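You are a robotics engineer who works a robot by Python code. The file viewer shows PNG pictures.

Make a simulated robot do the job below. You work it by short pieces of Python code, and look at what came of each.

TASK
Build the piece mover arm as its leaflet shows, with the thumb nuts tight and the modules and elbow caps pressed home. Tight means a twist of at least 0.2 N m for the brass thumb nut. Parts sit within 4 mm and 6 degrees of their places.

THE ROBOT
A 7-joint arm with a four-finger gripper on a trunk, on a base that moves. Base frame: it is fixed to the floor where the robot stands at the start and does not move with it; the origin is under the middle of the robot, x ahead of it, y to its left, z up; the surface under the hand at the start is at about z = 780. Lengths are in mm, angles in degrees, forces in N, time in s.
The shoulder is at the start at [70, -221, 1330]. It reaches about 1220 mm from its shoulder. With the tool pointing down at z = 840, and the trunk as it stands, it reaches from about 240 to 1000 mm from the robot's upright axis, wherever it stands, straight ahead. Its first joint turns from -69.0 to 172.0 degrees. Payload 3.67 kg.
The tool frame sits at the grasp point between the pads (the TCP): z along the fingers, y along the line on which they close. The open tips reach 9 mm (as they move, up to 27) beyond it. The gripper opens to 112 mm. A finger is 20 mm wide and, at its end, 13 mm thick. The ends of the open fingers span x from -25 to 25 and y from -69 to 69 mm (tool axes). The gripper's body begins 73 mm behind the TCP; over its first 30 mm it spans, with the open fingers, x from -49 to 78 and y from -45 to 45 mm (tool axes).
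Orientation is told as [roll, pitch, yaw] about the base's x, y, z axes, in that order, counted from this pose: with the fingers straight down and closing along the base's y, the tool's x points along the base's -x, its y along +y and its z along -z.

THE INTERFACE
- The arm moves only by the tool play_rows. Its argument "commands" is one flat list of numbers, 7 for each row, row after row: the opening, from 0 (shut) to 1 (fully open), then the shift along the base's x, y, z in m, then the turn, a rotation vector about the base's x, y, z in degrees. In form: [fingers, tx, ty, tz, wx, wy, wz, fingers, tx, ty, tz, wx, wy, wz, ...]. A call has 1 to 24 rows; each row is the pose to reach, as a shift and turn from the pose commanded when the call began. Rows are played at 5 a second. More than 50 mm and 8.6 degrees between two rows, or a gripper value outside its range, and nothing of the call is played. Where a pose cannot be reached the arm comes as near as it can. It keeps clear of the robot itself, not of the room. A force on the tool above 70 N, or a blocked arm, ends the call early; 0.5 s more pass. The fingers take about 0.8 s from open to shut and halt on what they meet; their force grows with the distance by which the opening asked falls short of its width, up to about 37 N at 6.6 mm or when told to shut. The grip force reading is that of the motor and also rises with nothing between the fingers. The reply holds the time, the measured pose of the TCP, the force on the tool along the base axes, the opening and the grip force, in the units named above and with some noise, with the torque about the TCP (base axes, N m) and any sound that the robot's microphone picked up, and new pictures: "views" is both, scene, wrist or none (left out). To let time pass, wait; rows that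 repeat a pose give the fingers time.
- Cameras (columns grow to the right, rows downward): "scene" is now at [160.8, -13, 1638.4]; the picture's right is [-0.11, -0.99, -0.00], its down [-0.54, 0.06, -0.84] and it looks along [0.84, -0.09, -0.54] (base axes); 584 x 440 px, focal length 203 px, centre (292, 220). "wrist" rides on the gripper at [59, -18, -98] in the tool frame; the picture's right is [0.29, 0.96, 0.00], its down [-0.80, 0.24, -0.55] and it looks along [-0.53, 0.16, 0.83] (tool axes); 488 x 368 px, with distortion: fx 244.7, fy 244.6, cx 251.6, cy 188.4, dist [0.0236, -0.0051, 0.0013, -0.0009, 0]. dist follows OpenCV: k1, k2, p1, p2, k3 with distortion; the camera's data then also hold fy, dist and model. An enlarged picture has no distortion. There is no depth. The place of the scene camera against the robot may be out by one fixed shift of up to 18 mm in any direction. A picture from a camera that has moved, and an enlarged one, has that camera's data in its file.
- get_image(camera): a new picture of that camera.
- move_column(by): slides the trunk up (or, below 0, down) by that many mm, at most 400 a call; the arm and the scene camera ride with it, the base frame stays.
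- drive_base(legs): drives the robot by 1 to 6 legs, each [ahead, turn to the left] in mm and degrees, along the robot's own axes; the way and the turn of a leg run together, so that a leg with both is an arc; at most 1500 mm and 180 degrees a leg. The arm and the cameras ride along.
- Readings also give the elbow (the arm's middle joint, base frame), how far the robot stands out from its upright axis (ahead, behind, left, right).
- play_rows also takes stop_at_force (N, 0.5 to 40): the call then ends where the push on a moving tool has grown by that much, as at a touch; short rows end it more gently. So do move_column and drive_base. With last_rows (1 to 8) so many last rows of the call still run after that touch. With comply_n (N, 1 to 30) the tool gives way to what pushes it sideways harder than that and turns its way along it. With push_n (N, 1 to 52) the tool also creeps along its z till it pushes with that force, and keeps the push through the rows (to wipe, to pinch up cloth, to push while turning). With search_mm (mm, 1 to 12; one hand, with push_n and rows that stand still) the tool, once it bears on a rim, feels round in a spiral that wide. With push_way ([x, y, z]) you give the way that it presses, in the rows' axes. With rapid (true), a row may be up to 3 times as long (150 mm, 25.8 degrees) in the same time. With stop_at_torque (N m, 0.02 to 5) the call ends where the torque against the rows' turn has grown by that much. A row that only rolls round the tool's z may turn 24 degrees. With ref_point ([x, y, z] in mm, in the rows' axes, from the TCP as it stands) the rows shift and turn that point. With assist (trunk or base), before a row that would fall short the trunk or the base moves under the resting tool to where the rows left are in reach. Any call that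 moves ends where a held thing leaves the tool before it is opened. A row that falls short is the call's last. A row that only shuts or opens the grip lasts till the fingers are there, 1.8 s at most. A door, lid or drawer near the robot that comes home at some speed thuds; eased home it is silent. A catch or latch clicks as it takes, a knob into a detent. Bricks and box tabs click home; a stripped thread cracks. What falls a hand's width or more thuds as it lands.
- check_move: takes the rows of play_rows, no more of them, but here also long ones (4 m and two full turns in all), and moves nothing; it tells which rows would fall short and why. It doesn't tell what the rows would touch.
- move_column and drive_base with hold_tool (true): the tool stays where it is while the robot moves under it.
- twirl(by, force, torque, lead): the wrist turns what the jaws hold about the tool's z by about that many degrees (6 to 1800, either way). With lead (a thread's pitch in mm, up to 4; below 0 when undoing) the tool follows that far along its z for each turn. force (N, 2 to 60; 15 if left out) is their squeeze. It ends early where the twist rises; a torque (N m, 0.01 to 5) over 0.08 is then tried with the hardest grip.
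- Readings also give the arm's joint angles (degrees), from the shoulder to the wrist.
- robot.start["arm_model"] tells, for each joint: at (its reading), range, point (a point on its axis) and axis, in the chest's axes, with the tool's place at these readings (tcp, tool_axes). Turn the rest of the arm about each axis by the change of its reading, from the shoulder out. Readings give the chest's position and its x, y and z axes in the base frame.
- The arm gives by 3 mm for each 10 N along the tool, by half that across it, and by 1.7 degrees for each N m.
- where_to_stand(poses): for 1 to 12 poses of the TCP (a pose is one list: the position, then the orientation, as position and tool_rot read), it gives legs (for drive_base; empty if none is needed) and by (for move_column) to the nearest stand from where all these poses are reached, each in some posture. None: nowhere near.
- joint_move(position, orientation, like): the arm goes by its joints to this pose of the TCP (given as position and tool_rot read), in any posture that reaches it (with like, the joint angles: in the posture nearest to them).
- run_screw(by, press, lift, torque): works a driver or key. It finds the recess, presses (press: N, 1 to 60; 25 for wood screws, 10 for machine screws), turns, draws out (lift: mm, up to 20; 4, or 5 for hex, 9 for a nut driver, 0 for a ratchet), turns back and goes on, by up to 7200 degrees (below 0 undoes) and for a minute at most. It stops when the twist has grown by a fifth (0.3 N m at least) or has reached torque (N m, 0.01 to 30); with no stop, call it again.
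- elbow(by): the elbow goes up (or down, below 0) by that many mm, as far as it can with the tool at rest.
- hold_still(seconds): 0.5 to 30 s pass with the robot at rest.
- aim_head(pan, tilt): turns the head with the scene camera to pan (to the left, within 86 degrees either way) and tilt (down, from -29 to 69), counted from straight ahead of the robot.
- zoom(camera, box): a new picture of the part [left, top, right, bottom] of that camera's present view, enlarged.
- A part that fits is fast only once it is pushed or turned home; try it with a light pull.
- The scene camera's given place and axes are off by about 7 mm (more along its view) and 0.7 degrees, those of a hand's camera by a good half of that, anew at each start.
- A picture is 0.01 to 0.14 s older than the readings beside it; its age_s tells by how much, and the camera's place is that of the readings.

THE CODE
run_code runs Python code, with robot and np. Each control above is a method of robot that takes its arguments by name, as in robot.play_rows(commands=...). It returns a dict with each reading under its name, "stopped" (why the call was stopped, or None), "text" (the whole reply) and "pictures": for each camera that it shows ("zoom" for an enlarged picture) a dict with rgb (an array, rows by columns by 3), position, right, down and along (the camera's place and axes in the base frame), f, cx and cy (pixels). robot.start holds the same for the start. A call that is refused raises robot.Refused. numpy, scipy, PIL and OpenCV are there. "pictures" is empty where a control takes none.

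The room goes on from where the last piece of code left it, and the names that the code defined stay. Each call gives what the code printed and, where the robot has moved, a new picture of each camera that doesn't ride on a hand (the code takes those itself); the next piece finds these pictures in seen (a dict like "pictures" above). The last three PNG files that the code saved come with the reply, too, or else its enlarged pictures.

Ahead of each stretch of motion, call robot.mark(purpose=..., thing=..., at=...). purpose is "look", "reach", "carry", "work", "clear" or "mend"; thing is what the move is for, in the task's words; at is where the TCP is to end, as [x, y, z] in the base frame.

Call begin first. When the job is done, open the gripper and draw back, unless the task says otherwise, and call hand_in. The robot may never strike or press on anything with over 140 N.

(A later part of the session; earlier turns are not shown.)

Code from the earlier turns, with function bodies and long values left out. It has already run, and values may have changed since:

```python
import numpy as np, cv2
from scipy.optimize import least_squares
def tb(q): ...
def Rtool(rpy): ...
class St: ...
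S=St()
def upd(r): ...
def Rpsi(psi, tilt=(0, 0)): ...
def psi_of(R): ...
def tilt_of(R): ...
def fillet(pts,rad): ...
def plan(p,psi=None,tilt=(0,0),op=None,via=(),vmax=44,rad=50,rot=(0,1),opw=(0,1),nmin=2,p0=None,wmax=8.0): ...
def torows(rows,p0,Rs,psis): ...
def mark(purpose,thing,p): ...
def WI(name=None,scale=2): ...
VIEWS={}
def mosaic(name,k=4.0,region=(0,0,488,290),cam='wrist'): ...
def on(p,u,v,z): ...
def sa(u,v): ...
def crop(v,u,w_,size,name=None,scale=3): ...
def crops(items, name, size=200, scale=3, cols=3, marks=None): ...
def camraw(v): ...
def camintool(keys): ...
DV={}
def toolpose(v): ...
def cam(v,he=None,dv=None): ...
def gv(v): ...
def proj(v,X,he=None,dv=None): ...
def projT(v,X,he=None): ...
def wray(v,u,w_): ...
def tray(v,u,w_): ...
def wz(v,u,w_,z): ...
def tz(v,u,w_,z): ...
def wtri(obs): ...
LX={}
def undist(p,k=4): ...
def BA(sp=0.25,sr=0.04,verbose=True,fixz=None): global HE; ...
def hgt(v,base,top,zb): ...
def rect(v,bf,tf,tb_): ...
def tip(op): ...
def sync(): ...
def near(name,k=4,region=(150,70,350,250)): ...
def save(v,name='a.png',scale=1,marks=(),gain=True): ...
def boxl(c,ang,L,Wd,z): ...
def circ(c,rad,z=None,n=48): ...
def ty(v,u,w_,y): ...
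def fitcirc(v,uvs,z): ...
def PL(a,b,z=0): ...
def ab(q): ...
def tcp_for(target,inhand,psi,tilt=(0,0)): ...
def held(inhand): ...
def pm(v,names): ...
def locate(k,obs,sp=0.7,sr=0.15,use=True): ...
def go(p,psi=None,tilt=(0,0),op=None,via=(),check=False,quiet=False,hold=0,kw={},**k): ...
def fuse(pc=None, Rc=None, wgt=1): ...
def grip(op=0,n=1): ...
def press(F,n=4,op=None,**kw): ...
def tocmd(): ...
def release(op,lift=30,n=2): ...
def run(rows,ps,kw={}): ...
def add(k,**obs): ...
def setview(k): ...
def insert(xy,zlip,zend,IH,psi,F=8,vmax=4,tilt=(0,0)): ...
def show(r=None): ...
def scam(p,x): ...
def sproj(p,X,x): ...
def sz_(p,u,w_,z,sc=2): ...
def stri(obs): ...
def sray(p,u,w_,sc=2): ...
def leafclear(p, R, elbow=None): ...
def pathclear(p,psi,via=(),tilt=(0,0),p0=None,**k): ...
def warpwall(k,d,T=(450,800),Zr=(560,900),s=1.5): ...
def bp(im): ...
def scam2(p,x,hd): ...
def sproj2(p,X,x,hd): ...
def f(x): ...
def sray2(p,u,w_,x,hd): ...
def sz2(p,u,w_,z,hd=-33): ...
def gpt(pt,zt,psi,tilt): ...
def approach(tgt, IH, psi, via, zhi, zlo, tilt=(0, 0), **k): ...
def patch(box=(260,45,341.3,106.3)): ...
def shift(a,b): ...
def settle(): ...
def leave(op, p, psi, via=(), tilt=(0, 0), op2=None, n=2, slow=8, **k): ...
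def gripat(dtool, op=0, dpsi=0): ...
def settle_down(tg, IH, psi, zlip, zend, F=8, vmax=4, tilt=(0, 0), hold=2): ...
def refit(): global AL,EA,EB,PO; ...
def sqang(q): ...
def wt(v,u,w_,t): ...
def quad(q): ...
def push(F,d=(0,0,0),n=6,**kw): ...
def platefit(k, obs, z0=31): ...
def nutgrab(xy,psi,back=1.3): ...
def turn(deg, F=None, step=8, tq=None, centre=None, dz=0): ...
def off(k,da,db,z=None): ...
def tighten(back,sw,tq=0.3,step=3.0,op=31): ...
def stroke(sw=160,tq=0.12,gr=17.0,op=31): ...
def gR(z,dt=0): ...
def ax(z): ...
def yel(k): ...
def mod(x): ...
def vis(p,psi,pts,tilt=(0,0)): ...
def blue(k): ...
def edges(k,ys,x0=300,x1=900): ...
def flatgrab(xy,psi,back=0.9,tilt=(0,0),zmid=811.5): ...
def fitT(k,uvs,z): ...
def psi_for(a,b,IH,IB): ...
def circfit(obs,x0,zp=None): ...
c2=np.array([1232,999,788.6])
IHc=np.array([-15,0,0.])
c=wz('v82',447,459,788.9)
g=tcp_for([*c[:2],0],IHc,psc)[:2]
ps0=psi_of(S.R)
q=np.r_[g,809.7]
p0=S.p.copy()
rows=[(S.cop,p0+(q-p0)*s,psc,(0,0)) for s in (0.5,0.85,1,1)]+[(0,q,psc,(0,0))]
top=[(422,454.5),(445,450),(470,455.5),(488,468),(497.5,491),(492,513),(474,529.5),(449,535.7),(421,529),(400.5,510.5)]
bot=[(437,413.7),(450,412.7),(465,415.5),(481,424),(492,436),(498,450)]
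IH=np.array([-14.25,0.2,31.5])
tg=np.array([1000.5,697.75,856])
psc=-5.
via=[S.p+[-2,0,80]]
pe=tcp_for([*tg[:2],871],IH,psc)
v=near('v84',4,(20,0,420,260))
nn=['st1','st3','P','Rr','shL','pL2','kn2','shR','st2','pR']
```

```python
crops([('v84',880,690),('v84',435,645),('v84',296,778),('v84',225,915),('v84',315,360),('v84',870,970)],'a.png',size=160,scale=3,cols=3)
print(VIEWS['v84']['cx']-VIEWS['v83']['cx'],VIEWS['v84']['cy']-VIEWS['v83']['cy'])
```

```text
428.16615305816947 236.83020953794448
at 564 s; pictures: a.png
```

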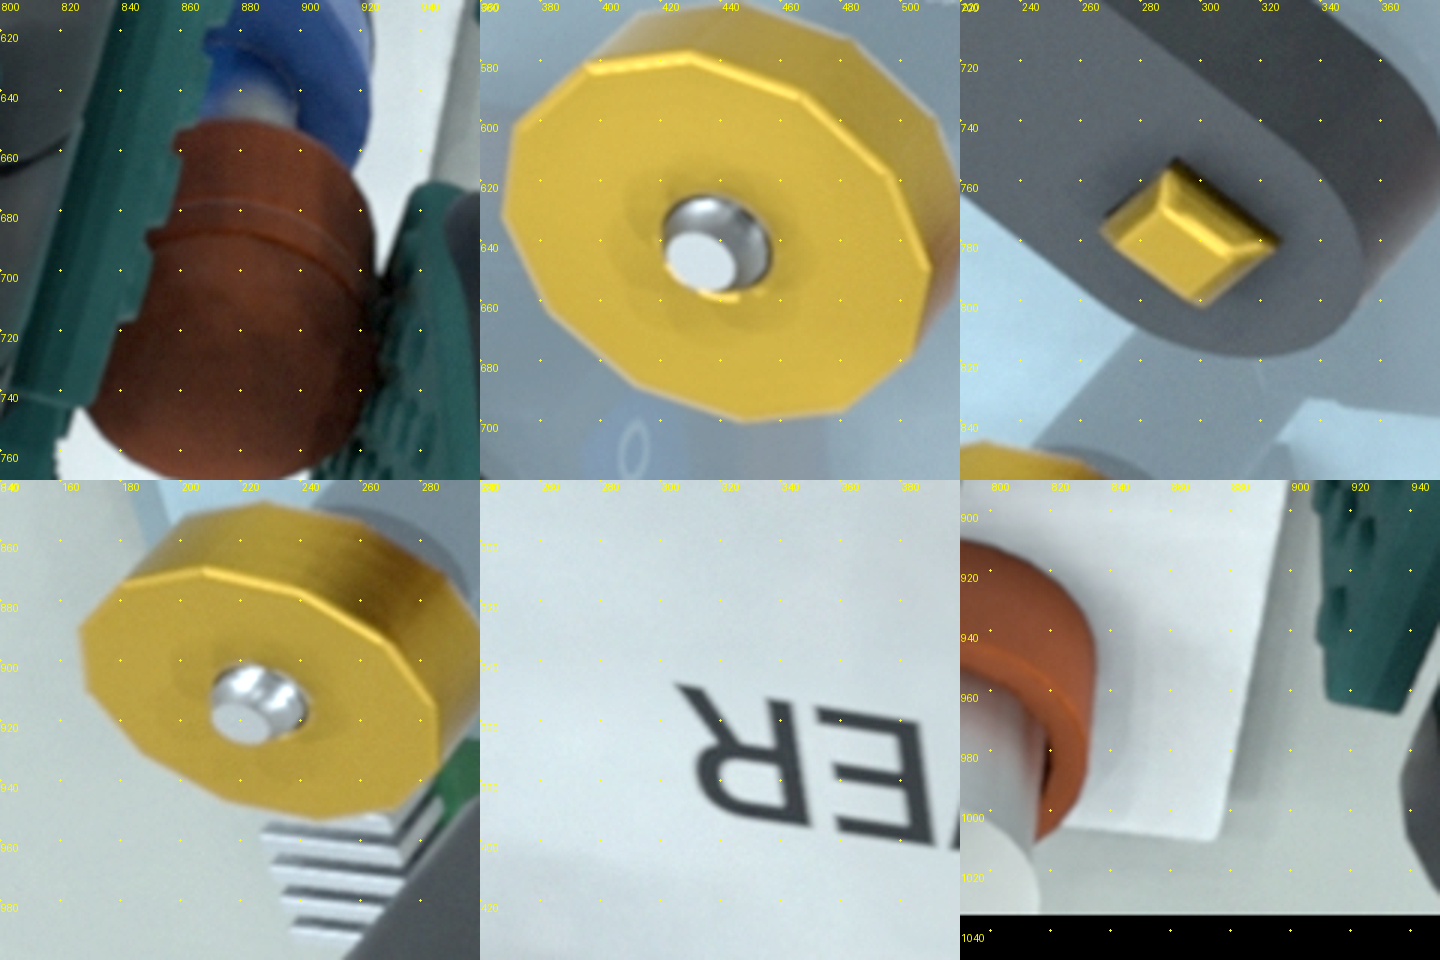

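```python
add('v84',st3=(433.7,647.5),shR=(295,786),st2=(220,921),Rr=(304.5,347.5),plBL=(876,1010.5))
BA(0.8,0.12,verbose=False); refit(); setview('v84'); print(DV['v84'],S.p,held(IH),LX['pL2'])
for z in (847,848,849):
    P=np.array([wz('v84',*u,z) for u in [(872,624.5),(882,625.5),(892,631),(898,641),(899,648)]])[:,:2]; s=least_squares(lambda c:np.linalg.norm(P-c,axis=1)-4.5,[1000,698]); print(z,s.x.round(2),np.abs(s.fun).max().round(2))
crops([('v84',880,660)],'a.png',size=120,scale=7,cols=1,marks=[[proj('v84',circ([1000.5,697.75],4.5,848)),proj('v84',circ([1000.5,697.75],4,853)),proj('v84',circ([1000.5,697.75],8.7,848))]])
```

```text
HE [  6.21   0.38 -10.17   0.14  -0.03   0.04] sd [0.27 0.19 0.46 0.06 0.07 0.06] fing [24.42  5.38  0.08] {'v2': (56.2, 26.1), 'v1': (79.6, 21.3), 'v0': (112.1, 9.0)} rms 0.53
v48 [-0.12  0.53  0.33  0.12  0.08  0.01] {'P': [0.9, 7.0], 'kn2': [-3.3, 1.3]}
[1064.75  620.59] 3.439626110705636 0.22 {'st1': array([34.2 , 54.96]), 'st2': array([ 33.8 , -54.91]), 'st3': array([-43.97,   0.23])} 787.1564648922028 800.6139996604778
[ 1.08  0.28 -0.3   0.03 -0.02  0.03] [986.84 699.16 893.15] [1001.05  698.24  861.65] [1000.47  697.81  854.43]
847 [1000.43  696.96] 0.06
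848 [999.94 696.88] 0.07
849 [999.44 696.8 ] 0.07
at 564 s; pictures: a.png
```

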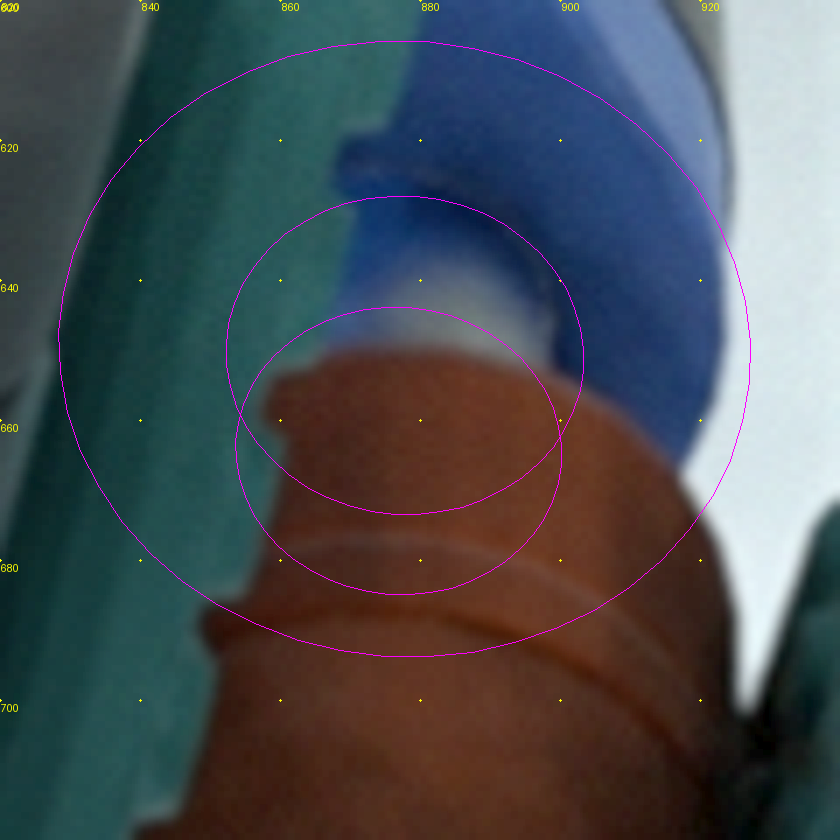

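```python
tg=np.array([1000.35,697.55,856])
settle_down(tg,IH,psc,858.5,846,F=5,hold=1,vmax=2.5)
v=near('v85',4,(130,60,380,250)); save(v,'a.png',1)
```

```text
t 565.3 p [985.49 698.31 878.91] psi -5.33 tilt [-0.02  0.04] open 16.0 grip 36.4 F [ 0.26  0.15 -0.5 ] T [-0.01 -0.02  0.03] stop 
   j [117, 16, 22, 107, -67, -29, 63] elbow [ 824.  506. 1512.] 
   meas-cmd [-0.64 -0.28  1.41]
   held at [999.68 697.18 847.4 ]
at 565 s; pictures: scene, a.png
```

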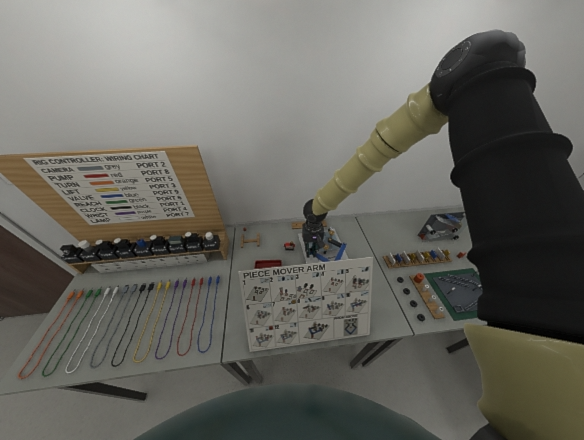

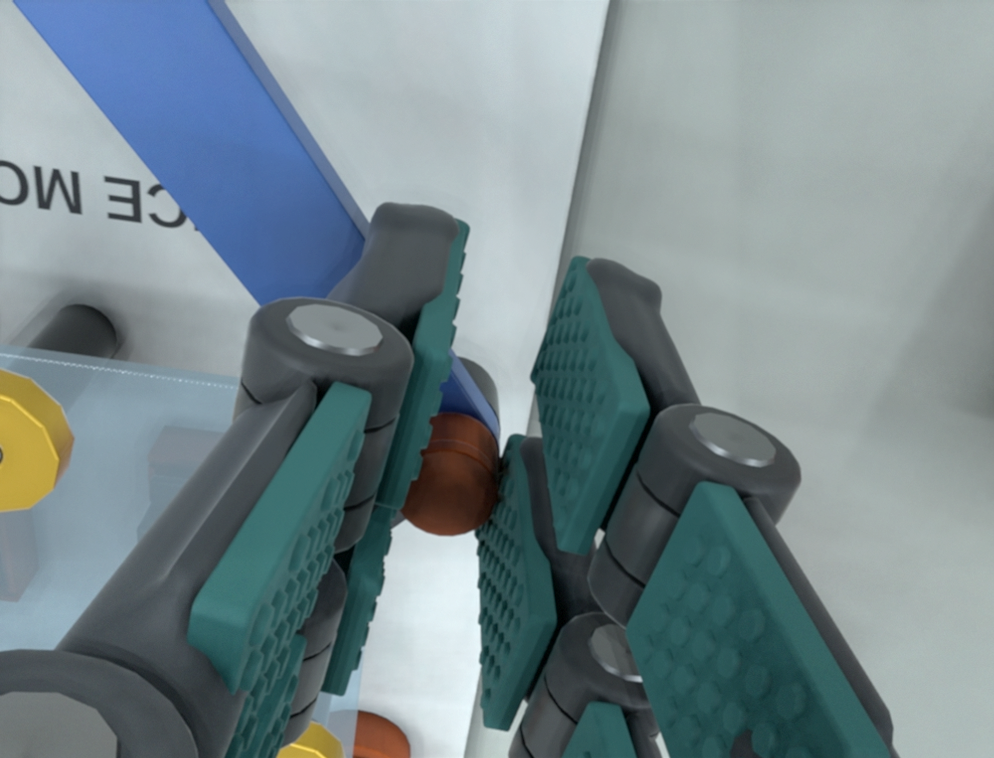

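```python
mark('work','elbow cap',S.p-[0,0,2])
r=push(26,n=6); print(r['text'])
v=near('v86',4,(130,60,380,250)); save(v,'a.png',1)
```

```text
t 566.8 p [986.81 700.37 876.83] psi -5.17 tilt [-0.28 -0.8 ] open 16.0 grip 36.8 F [-0.45 -0.62 27.3 ] T [-0.2  -0.33  0.01] stop 
   j [117, 15, 21, 107, -67, -28, 64] elbow [ 829.  517. 1516.] {'mean force': [-0.93, -0.81, 20.06], 'heard': 'snap'}
   held at [1001.46  699.13  845.53]
t: 566.8
position: [1206.3, 91.1, 877.1]
tool_rot: [-0.3, -0.8, -36.2]
contact_force: [-0.7, -0.3, 27.3]
mean force: [-0.93, -0.81, 20.06]
wrist_torque: [-0.34, -0.18, 0.01]
opening: 16.0
gripper_force: 36.8
joint angles: [117.2, 15.3, 21.1, 106.8, -67.4, -28.1, 64.1]
elbow: [977.2, 16.1, 1516.4]
joints allow a turn about the tool's z of: [210.0, -240.0]
trunk travel left (down, up): [-761.0, 79.0]
robot x, y, heading: [716.1, 594.2, -33.0]
stands out: [750.0, 280.0, 300.0, 428.0]
chest position: [711.8, 598.5, 1314.1]
chest axes: [[0.8388, -0.5445, 0.0015], [0.5445, 0.8388, 0.0001], [-0.0013, 0.0007, 1.0]]
head pan, tilt: [-5.1, 45.0]
heard: snap
at 567 s; pictures: scene, a.png
```

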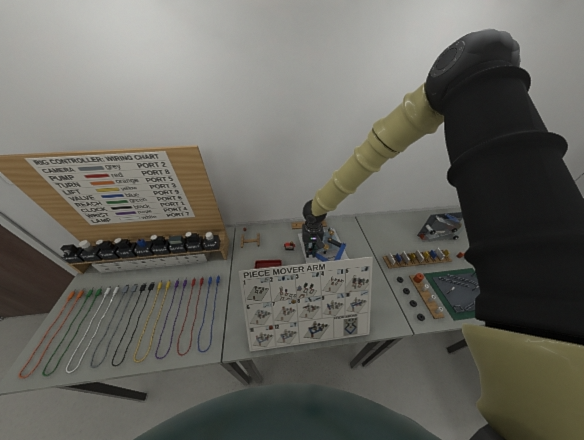

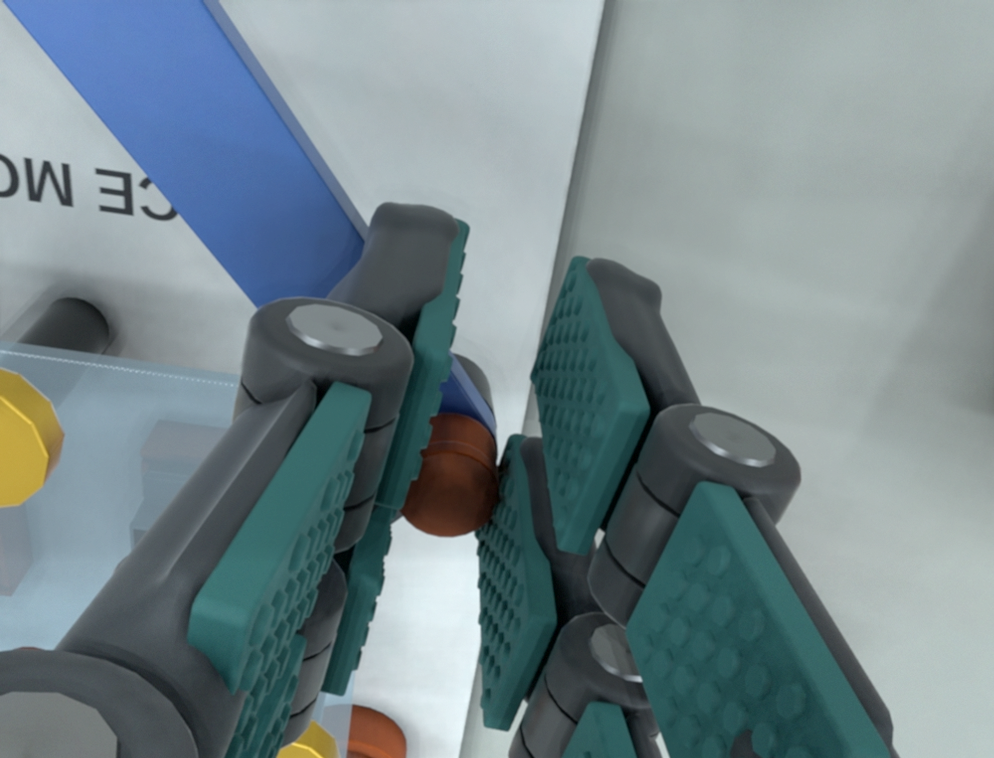

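```python
r=upd(robot.play_rows(commands=[0,0,0,0.004,0,0,0, 0,0,0,0.0075,0,0,0, 0,0,0,0.0075,0,0,0])); fuse(); show(); print(held(IH))
v=near('v87',4,(20,0,420,260))
crops([('v87',880,690),('v87',*pm('v87',['st3'])[0]),('v87',*pm('v87',['shR'])[0]),('v87',*pm('v87',['st2'])[0]),('v87',*pm('v87',['Rr'])[0]),('v87',*pm('v87',['plBL'])[0])],'b.png',size=160,scale=3,cols=3)
save(v,'a.png',1,pm('v87',nn))
```

```text
t 567.5 p [987.64 699.64 877.87] psi -5.22 tilt [-0.08 -0.36] open 16.0 grip 36.5 F [ 2.28 -0.5   7.  ] T [-0.1  -0.21  0.02] stop 
   j [117, 16, 21, 107, -67, -29, 63] elbow [ 827.  511. 1515.] 
[1002.05  698.5   846.46]
at 568 s; pictures: scene, b.png, a.png
```

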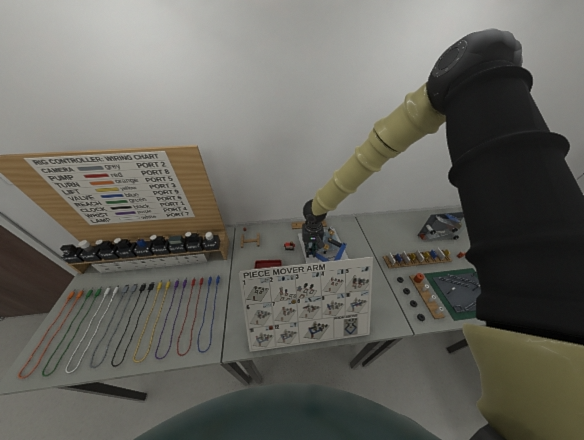

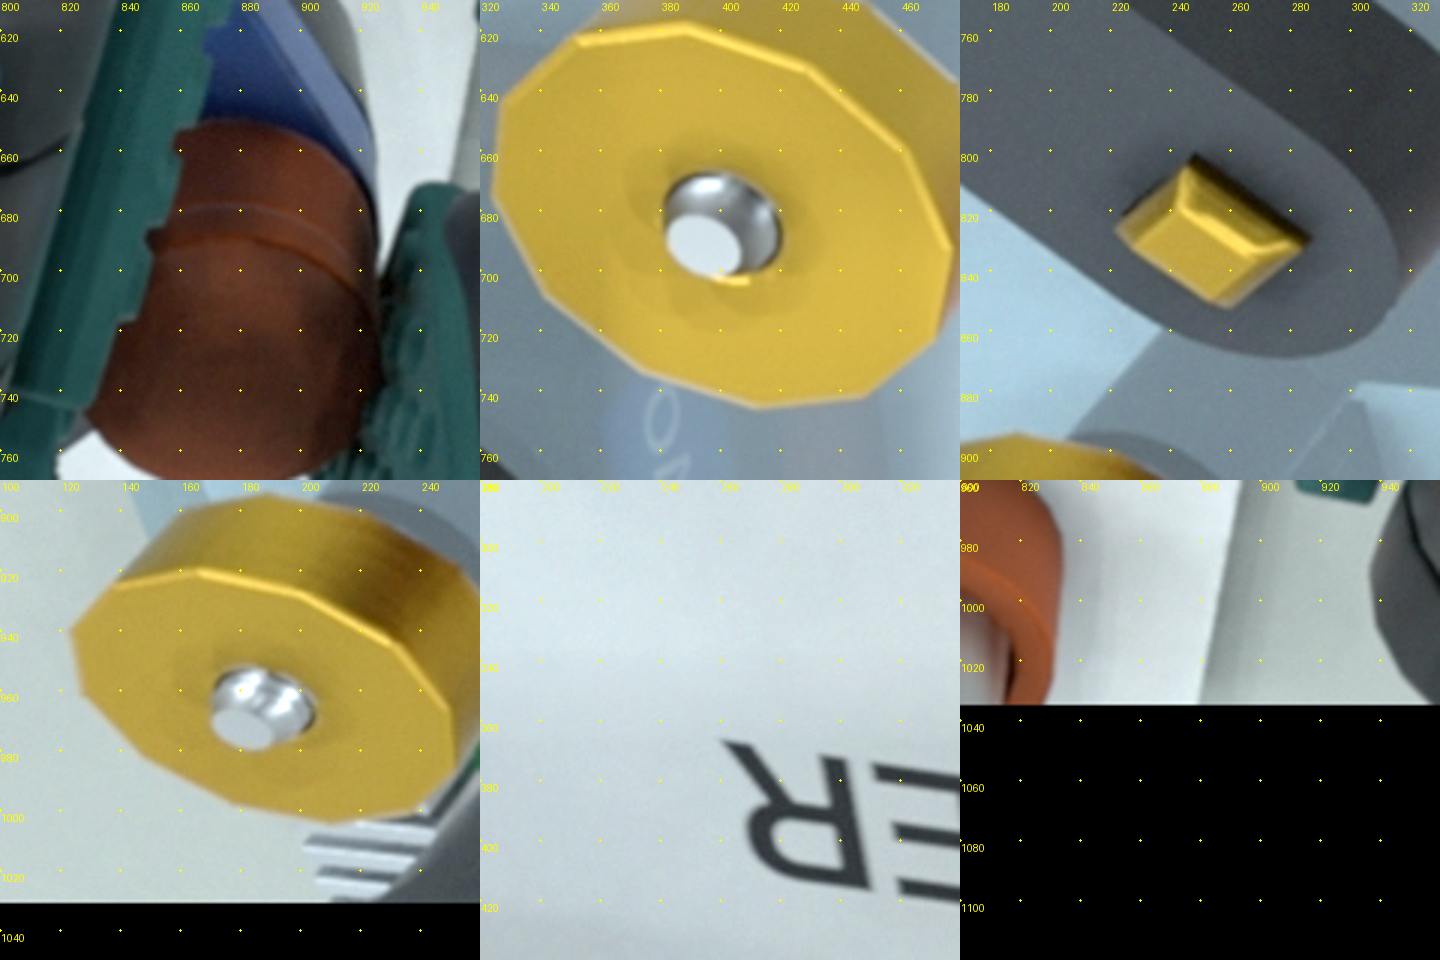

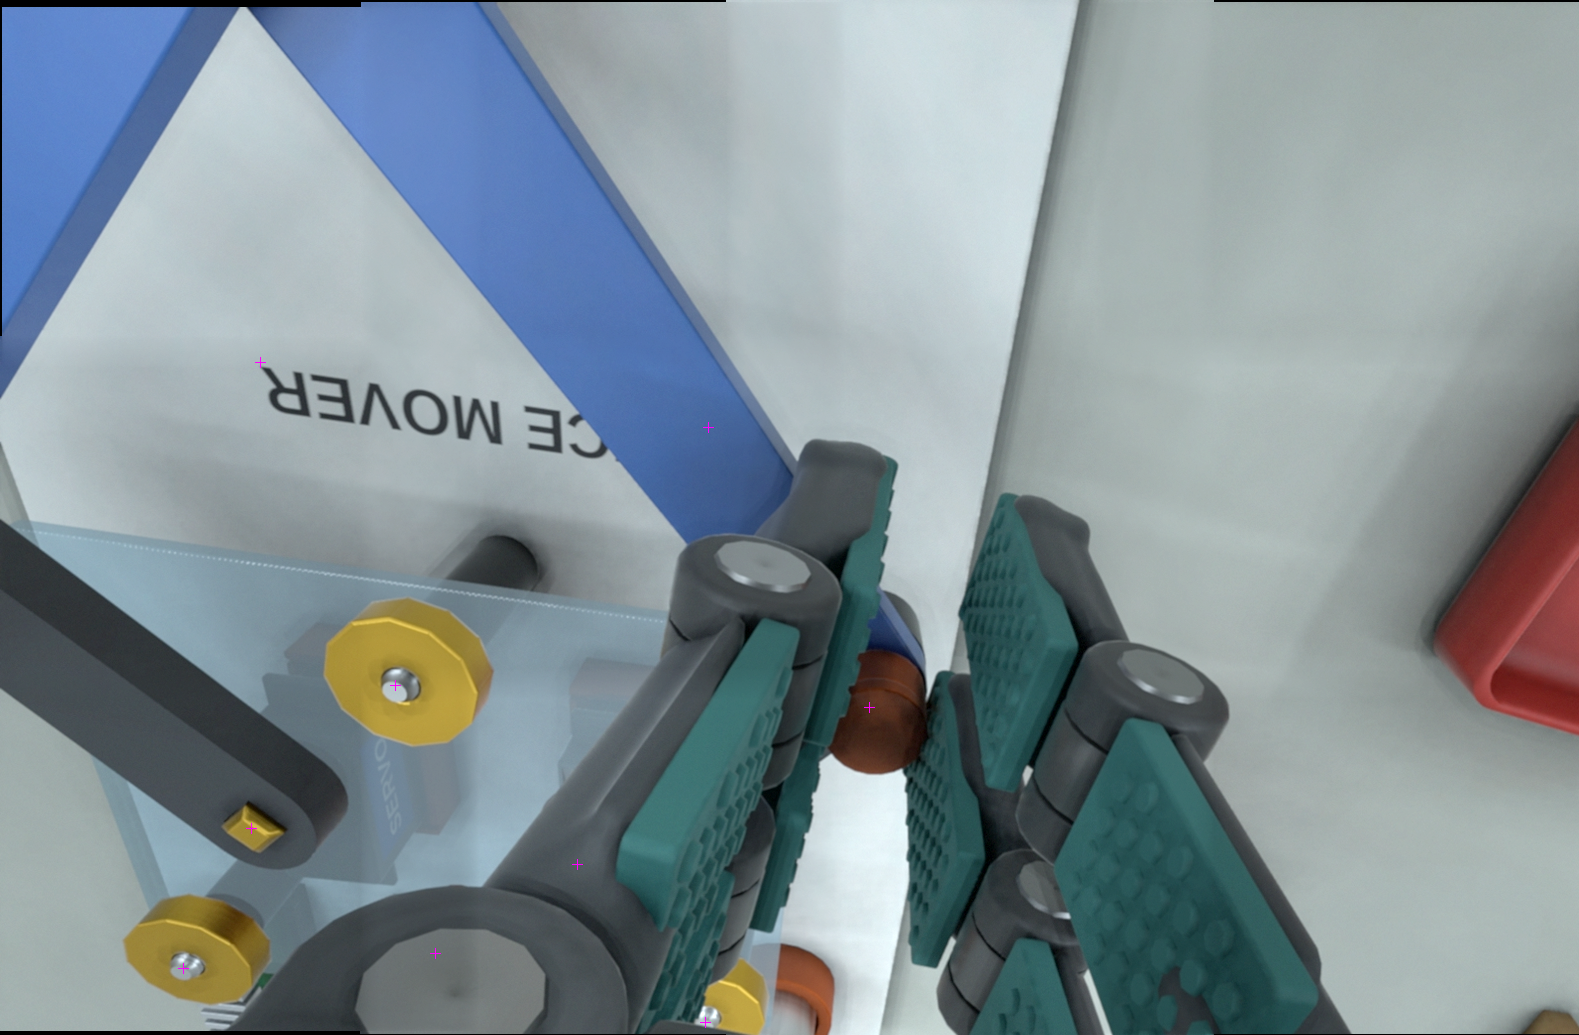

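```python
locate('v87',[('st3',394.7,691.7),('shR',251,836),('st2',180,972.7),('Rr',260,366.5)],sp=1.0)
print(held(IH))
def bedges(k,ys,x0,x1):
    g=VIEWS[k]['rgb'].astype(float); out=[]
    for y in ys:
        m=(g[y,x0:x1,2]-g[y,x0:x1,0]>35)&(g[y,x0:x1,2]>g[y,x0:x1,1]*1.15); i=np.where(np.diff(m.astype(int))!=0)[0]+x0+1
        out.append((y,i.tolist()))
    return out
for k in ('v84','v87'):
    e=bedges(k,[60,150,250,320],0,860); print(k,e)
    for y,xs in e: print('   ',[wz(k,x,y+.5,z)[:2].round(2).tolist() for x,z in zip(xs[-3:],(847.5,847.5,840.5))])
```

```text
dv [-0.75 -0.23 -0.82  0.03  0.02  0.07] res [[-0.5, -0.3], [-0.6, -1.6], [1.4, 1.3], [-0.0, 0.3]] p [987.02 699.99 877.53] psi -5.16 tilt [ 0.01 -0.31]
[1001.41  698.92  846.11]
v84 [(60, [2, 285, 364, 564]), (150, [2, 226, 433, 622]), (250, [2, 159, 510, 685]), (320, [2, 113, 564, 730])]
    [[932.98, 607.03], [930.86, 616.97], [925.72, 640.09]]
    [[945.02, 597.91], [939.21, 625.1], [934.53, 648.21]]
    [[959.73, 586.61], [949.37, 635.05], [945.3, 657.9]]
    [[970.92, 578.11], [957.11, 642.65], [953.48, 665.42]]
v87 [(60, [2, 206, 291, 518]), (150, [2, 151, 364, 579]), (250, [2, 90, 446, 645]), (320, [2, 47, 504, 692])]
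    [[933.06, 607.7], [931.1, 617.32], [926.19, 640.68]]
    [[943.77, 599.46], [938.64, 624.64], [934.16, 648.05]]
    [[956.84, 589.42], [947.8, 633.66], [943.94, 656.8]]
    [[966.82, 581.72], [954.78, 640.63], [951.37, 663.58]]
at 568 s; pictures: none, as the robot has not moved
```

```python
d=tb(np.array([-1.3,-1.6,1.8]))/1000
r=upd(robot.play_rows(commands=[0,*d,0,0,0]*3)); fuse(); show()
v=near('v88',4,(20,0,420,260))
crops([('v88',*pm('v88',[k])[0]) for k in ('st3','shR','st2','Rr')],'b.png',size=100,scale=4,cols=4)
```

```text
t 568.2 p [986.64 699.35 878.62] psi -5.07 tilt [-0.   -0.47] open 16.0 grip 36.9 F [ 2.08 -0.15  4.3 ] T [-0.02 -0.19  0.  ] stop 
   j [117, 16, 21, 107, -67, -28, 63] elbow [ 825.  511. 1514.] {'mean force': [2.55, -0.68, 5.24]}
at 568 s; pictures: scene, b.png
```

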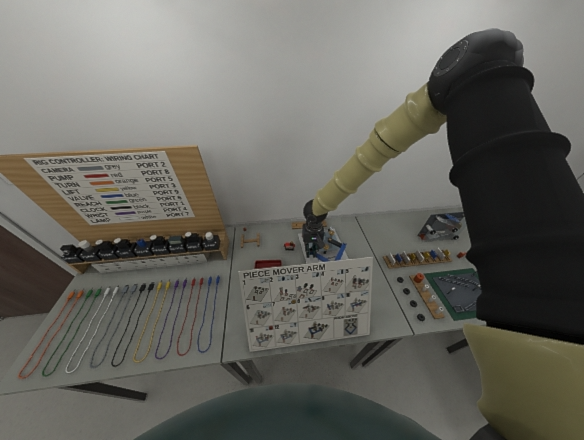

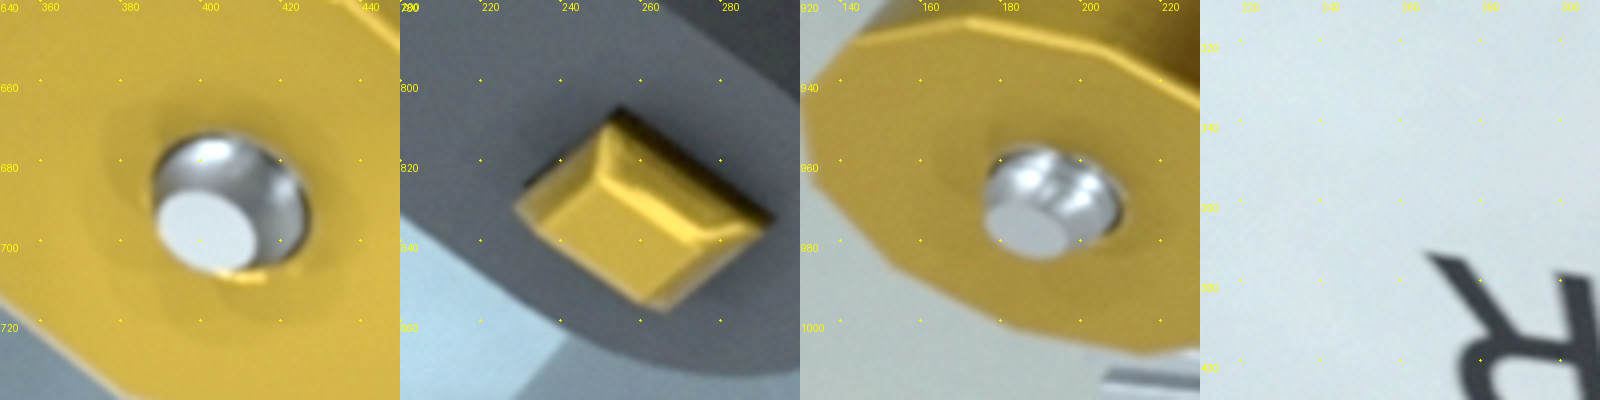

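```python
locate('v88',[('st3',401.7,698.3),('shR',257,841),('st2',186.5,977.3),('Rr',265.3,372.7)],sp=1.0)
print(held(IH))
e=bedges('v88',[60,150,250,320],0,860)
for y,xs in e: print('   ',[wz('v88',x,y+.5,z)[:2].round(2).tolist() for x,z in zip(xs[-3:],(847.5,847.5,840.5))])
```

```text
dv [-1.5  -0.91 -1.08  0.08  0.01 -0.04] res [[-0.9, -0.2], [-0.4, -1.2], [0.5, 0.6], [0.7, 0.1]] p [985.82 698.86 877.26] psi -5.08 tilt [ 0.02 -0.42]
[1000.27  697.81  845.87]
    [[931.83, 607.61], [930.04, 616.31], [924.81, 641.13]]
    [[942.49, 599.55], [937.58, 623.49], [932.77, 648.43]]
    [[955.53, 589.6], [946.69, 632.61], [942.51, 657.11]]
    [[965.47, 582.09], [953.66, 639.43], [949.91, 663.94]]
at 568 s; pictures: none, as the robot has not moved
```

```python
v=mosaic('s88',6,(222,215,300,270),cam='scene'); save(v,'a.png',2)
v=mosaic('v89',4,(330,150,488,330)); save(v,'b.png',1.2,[proj('v89',c2)[0]]); print(proj('v89',c2))
```

```text
[[333.52 673.67]]
at 568 s; pictures: a.png, b.png
```

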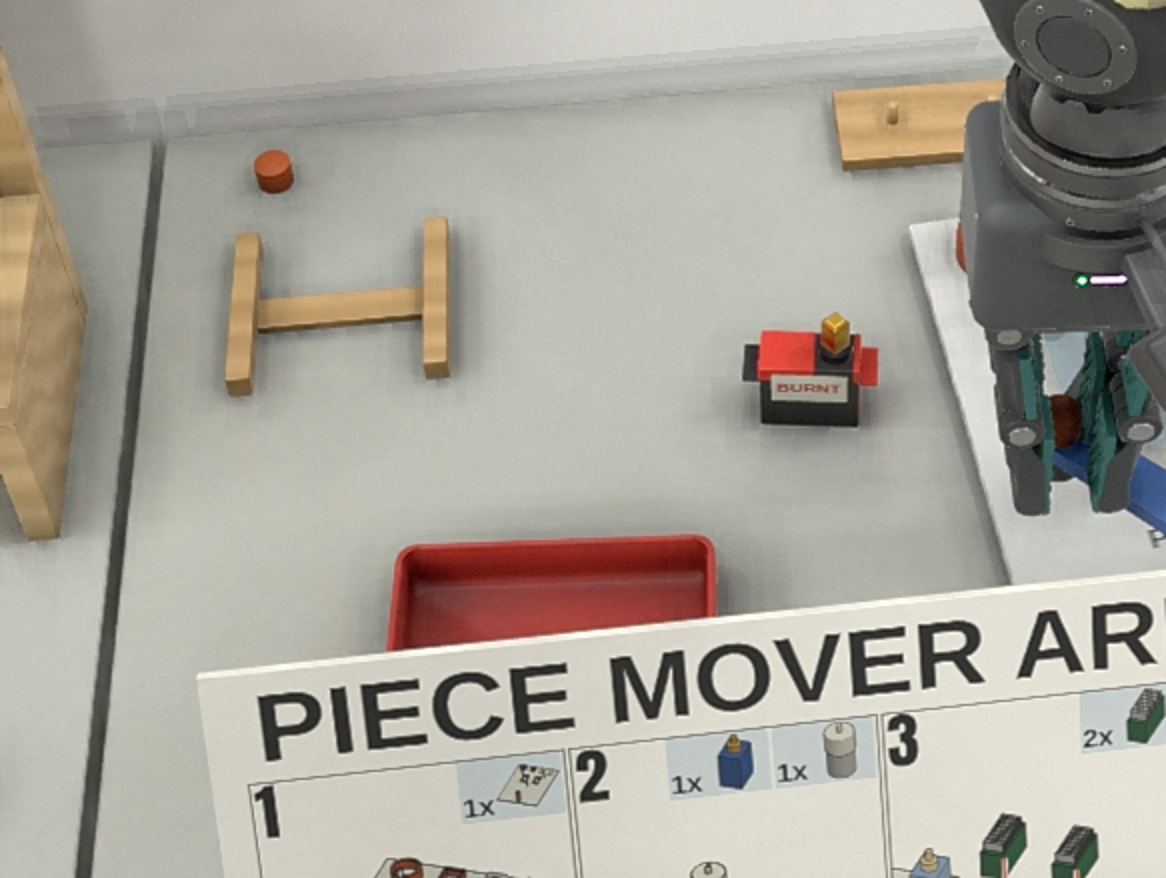

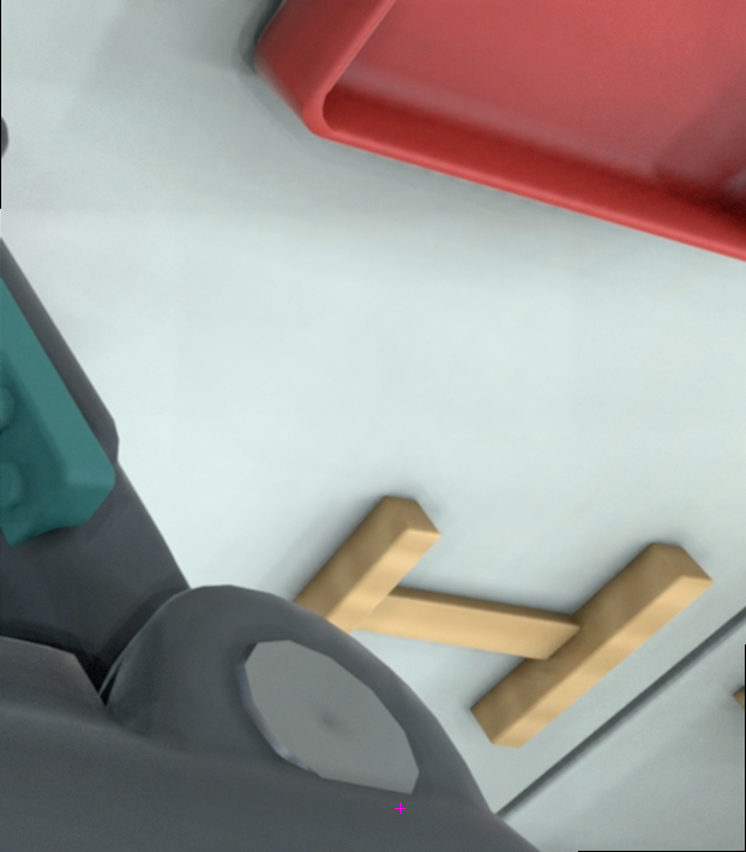

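```python
DV['v89']=DV['v88']
def swz(k,u,w_,z):
    v=VIEWS[k]; o,C=camraw(v); d=C@np.array([(u-v['cx'])/v['f'],(w_-v['cy'])/v['f'],1]); return o+d*(z-o[2])/d[2]
for nm,u,z in [('servoL',(762,422),778),('servoR',(858,424),778),('plBL',(910,226),786),('cap',(273,163),789),('barL_far',(235,234),788),('barL_far2',(260,233),788),('barL_near',(225,380),788),('barL_near2',(251,379),788),('edge',(270,133),778),('edge2',(800,92),778)]:
    print(nm,swz('s88',u[0]/2,u[1]/2,z).round(1))
for u,z in [((494,742),788),((519,745),788),((712,581),788),((690,579),788),((471,710),778),((652,544),778)]: print(u,wz('v89',*u,z).round(1))
print(LX['plBL'])
```

```text
servoL [1061.5  822.7  778. ]
servoR [1055.5  783.3  778. ]
plBL [1153.7  747.4  786. ]
cap [1223.9 1028.   789. ]
barL_far [1184. 1043.  788.]
barL_far2 [1183.2 1032.1  788. ]
barL_near [1103.1 1043.   788. ]
barL_near2 [1102.3 1032.3  788. ]
edge [1253.6 1032.3  778. ]
edge2 [1249.7  785.7  778. ]
(494, 742) [1264.  1090.1  788. ]
(519, 745) [1264.  1101.6  788. ]
(712, 581) [1149.9 1090.1  788. ]
(690, 579) [1150.4 1081.9  788. ]
(471, 710) [1259.9 1084.2  778. ]
(652, 544) [1147.1 1073.6  778. ]
[1160.39  726.04  785.63]
at 568 s; pictures: none, as the robot has not moved
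```

```python
for u,z in [((494,742),788),((519,745),788),((712,581),788),((690,579),788),((471,710),778),((652,544),778)]: print(u,wz('v89',u[0]/1.2,u[1]/1.2,z).round(1))
save(VIEWS['v35'],'a.png',1,[proj('v35',circ([1231,1005,789],8)),proj('v35',circ([1231,1005,778],8))])
print(wz('v0',1712,1143,786))
```

```text
(494, 742) [1191.4 1004.1  788. ]
(519, 745) [1191.2 1012.3  788. ]
(712, 581) [1113.1 1014.5  788. ]
(690, 579) [1113.6 1008.3  788. ]
(471, 710) [1191.3 1003.1  778. ]
(652, 544) [1112.9 1004.7  778. ]
[1230.93  998.96  786.  ]
at 568 s; pictures: a.png
```

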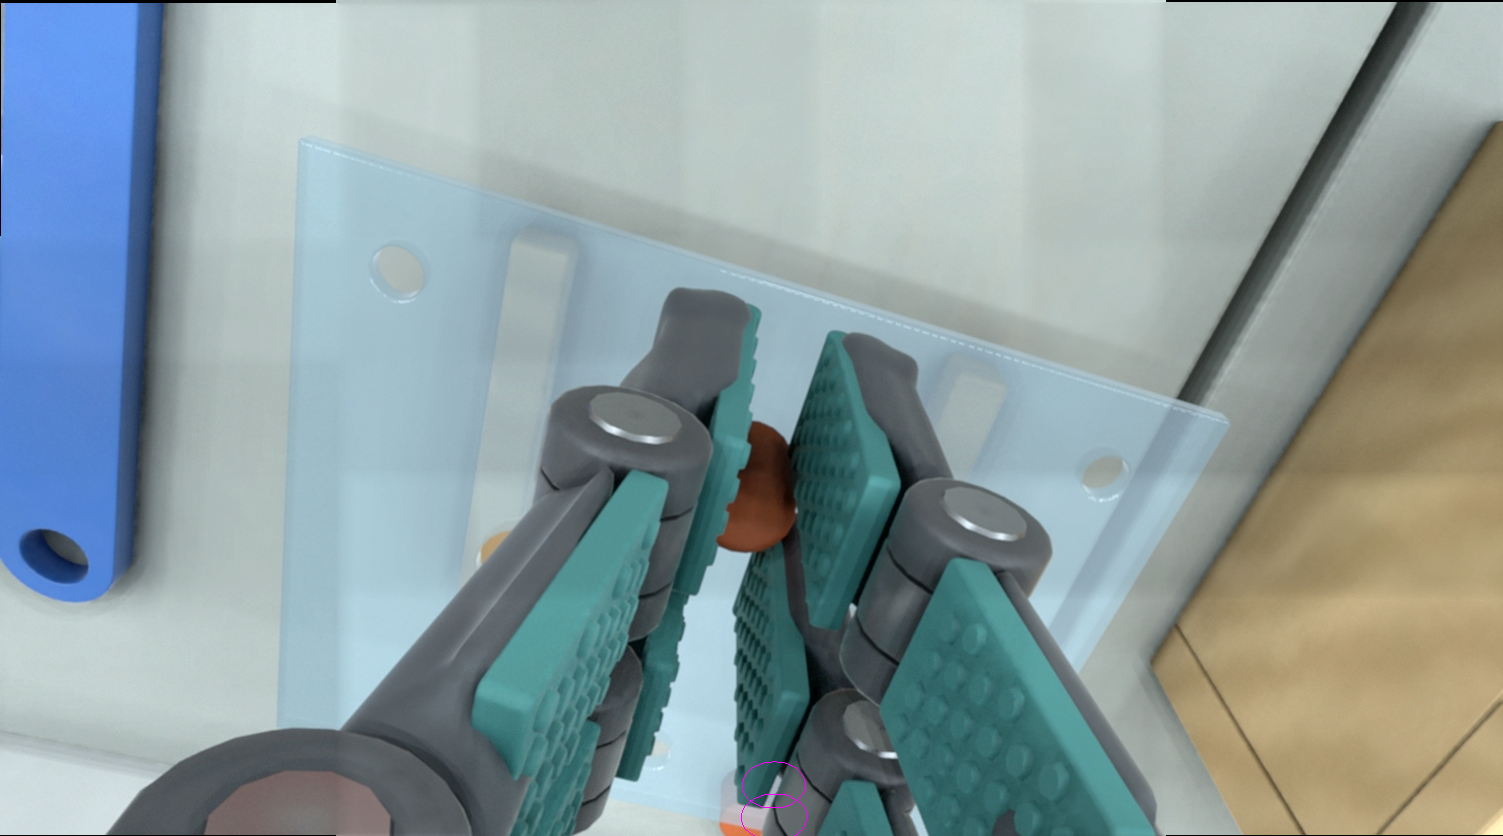

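```python
c2=np.array([1231.5,998.5,785]); tl2=(0,-2.2); IHc=np.array([-13.5,0,24.5]); g=tcp_for(c2,IHc,0,tl2); print(g)
mark('reach','second elbow cap',g)
via=[S.p+[0,0,30],[g[0]-14,g[1]-16,890]]
go([g[0],g[1],835],0,tl2,via=via,check=True)
leave(27,[g[0]-0.5,g[1],825],0,via=via,tilt=tl2,rad=30,rot=(0.15,0.7),slow=8)
settle(); show()
v=near('v90',4,(130,60,380,250))
save(v,'a.png',1,[proj('v90',circ([*c2[:2],789],8))])
```

```text
[1217.07  998.5   808.96]
12 every row is in reach
t 572.0 p [1216.23  996.81  824.23] psi -0.11 tilt [-0.11 -1.44] open 26.7 grip 0.0 F [-0.5   0.05  0.2 ] T [ 0.03 -0.01 -0.02] stop 
   j [91, -9, 40, 47, -51, -56, 42] elbow [ 879.  748. 1289.] 
   meas-cmd [-0.34 -1.69 -0.77]
t 572.5 p [1216.33  997.18  824.37] psi -0.08 tilt [-0.08 -1.62] open 26.7 grip 0.0 F [0.03 0.72 0.3 ] T [ 0.   -0.02 -0.03] stop 
   j [91, -9, 40, 47, -51, -56, 42] elbow [ 879.  748. 1289.] {'mean force': [0.14, -0.07, 0.41]}
at 573 s; pictures: scene, a.png
```

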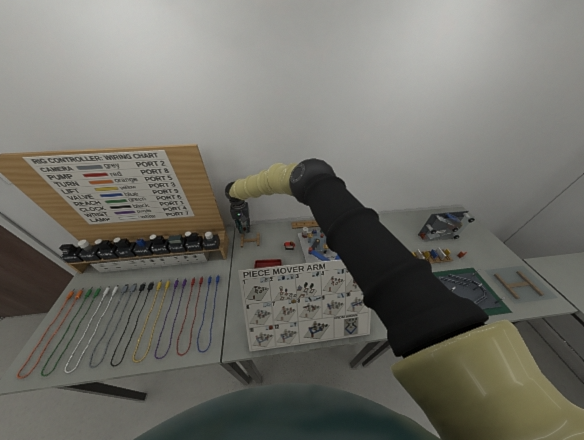

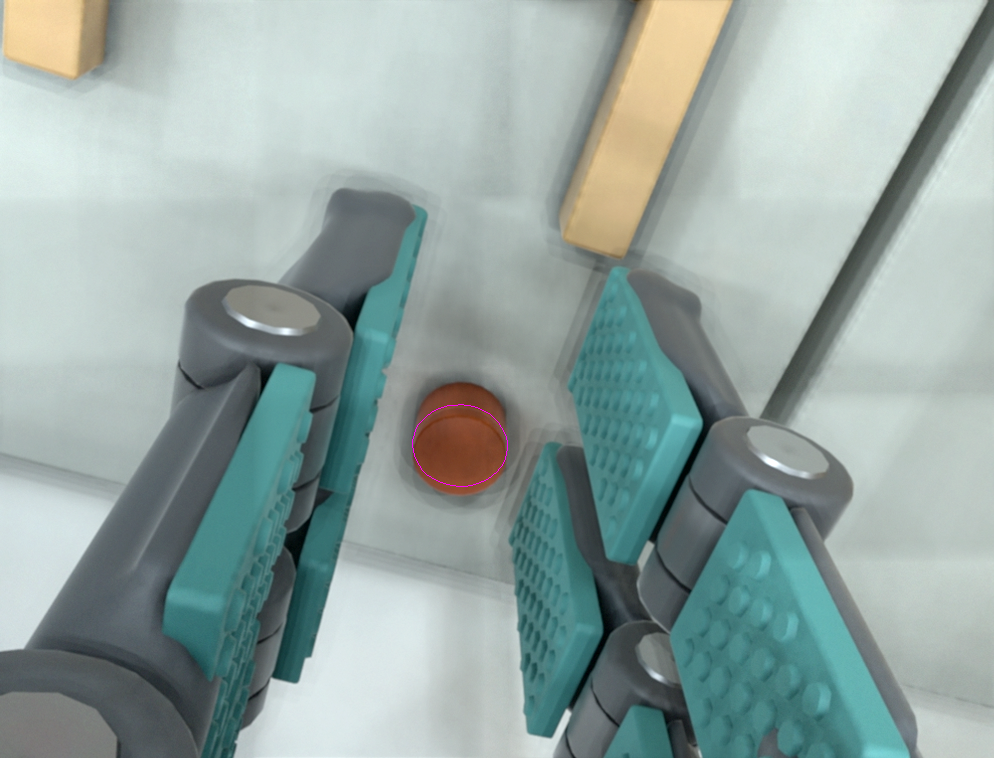

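```python
setview('v90'); print(S.p,tilt_of(S.R))
pts=[(412.5,455),(425,427),(460,414.5),(495,427),(507.5,455),(494,483),(461,494.5),(425,482)]
for z in (788,789,790): print(z,fitcirc('v90',pts,z))
print(wz('v90',563,237,788),wz('v90',622,256,788),wz('v90',430,562,778))
crops([('v90',460,440)],'a.png',size=160,scale=4,cols=1,marks=[pts])
```

```text
[1216.25  996.6   824.36] [-0.02 -1.48]
788 (array([1233.79,  999.11]), np.float64(8.09680082275756), np.float64(0.11768552502223883))
789 (array([1233.19,  998.97]), np.float64(8.040062384975268), np.float64(0.11686084212218972))
790 (array([1232.59,  998.83]), np.float64(7.983323947284829), np.float64(0.11603615911772636))
[1192.75 1003.41  788.  ] [1192.94 1012.83  788.  ] [1265.21 1001.5   778.  ]
at 573 s; pictures: a.png
```

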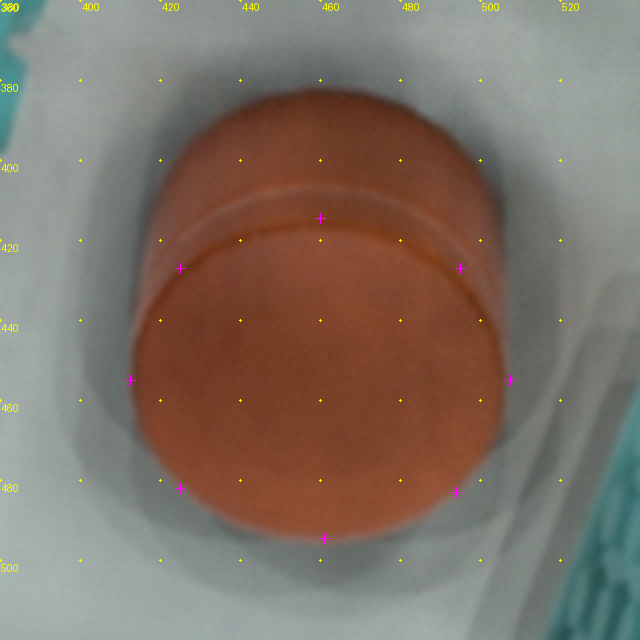

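```python
c2=np.array([1233.2,999.0,785]); tl2=(0,-2.3); q=tcp_for(c2,[-13.2,0,25.2],0,tl2); print(q)
ps0=psi_of(S.R); p0=S.p.copy(); a=np.r_[q[:2],820]
rows=[(S.cop,a,0,tl2)]+[(S.cop,a+(q-a)*s,0,tl2) for s in (0.4,0.8,1,1)]
r=run(rows,ps0,dict(stop_at_force=4))
if not r['stopped']:
    S.p=q+0.5*(S.pm-q); grip(0)
v=near('v91',4,(130,60,380,250)); save(v,'a.png',1)
crops([('v91',440,490)],'b.png',size=200,scale=4,cols=1)
```

```text
[1219.    999.    809.65]
t 574.0 p [1219.13  999.85  810.75] psi -0.19 tilt [-0.16 -2.3 ] open 26.7 grip 0.0 F [-1.22  0.08  0.  ] T [-0.02 -0.01  0.01] stop 
   j [90, -10, 39, 45, -52, -55, 42] elbow [ 878.  754. 1277.] 
   meas-cmd [0.13 0.85 1.1 ]
t 574.5 p [1218.81  999.46  810.34] psi -0.17 tilt [-0.15 -2.29] open 16.1 grip 36.9 F [-0.02  0.22 -0.4 ] T [-0.01 -0.01  0.01] stop 
   j [90, -10, 39, 45, -52, -55, 42] elbow [ 878.  754. 1277.] {'mean force': [0.01, -0.09, -0.02]}
   meas-est [-1.01  0.15  0.57]
at 575 s; pictures: scene, a.png, b.png
```

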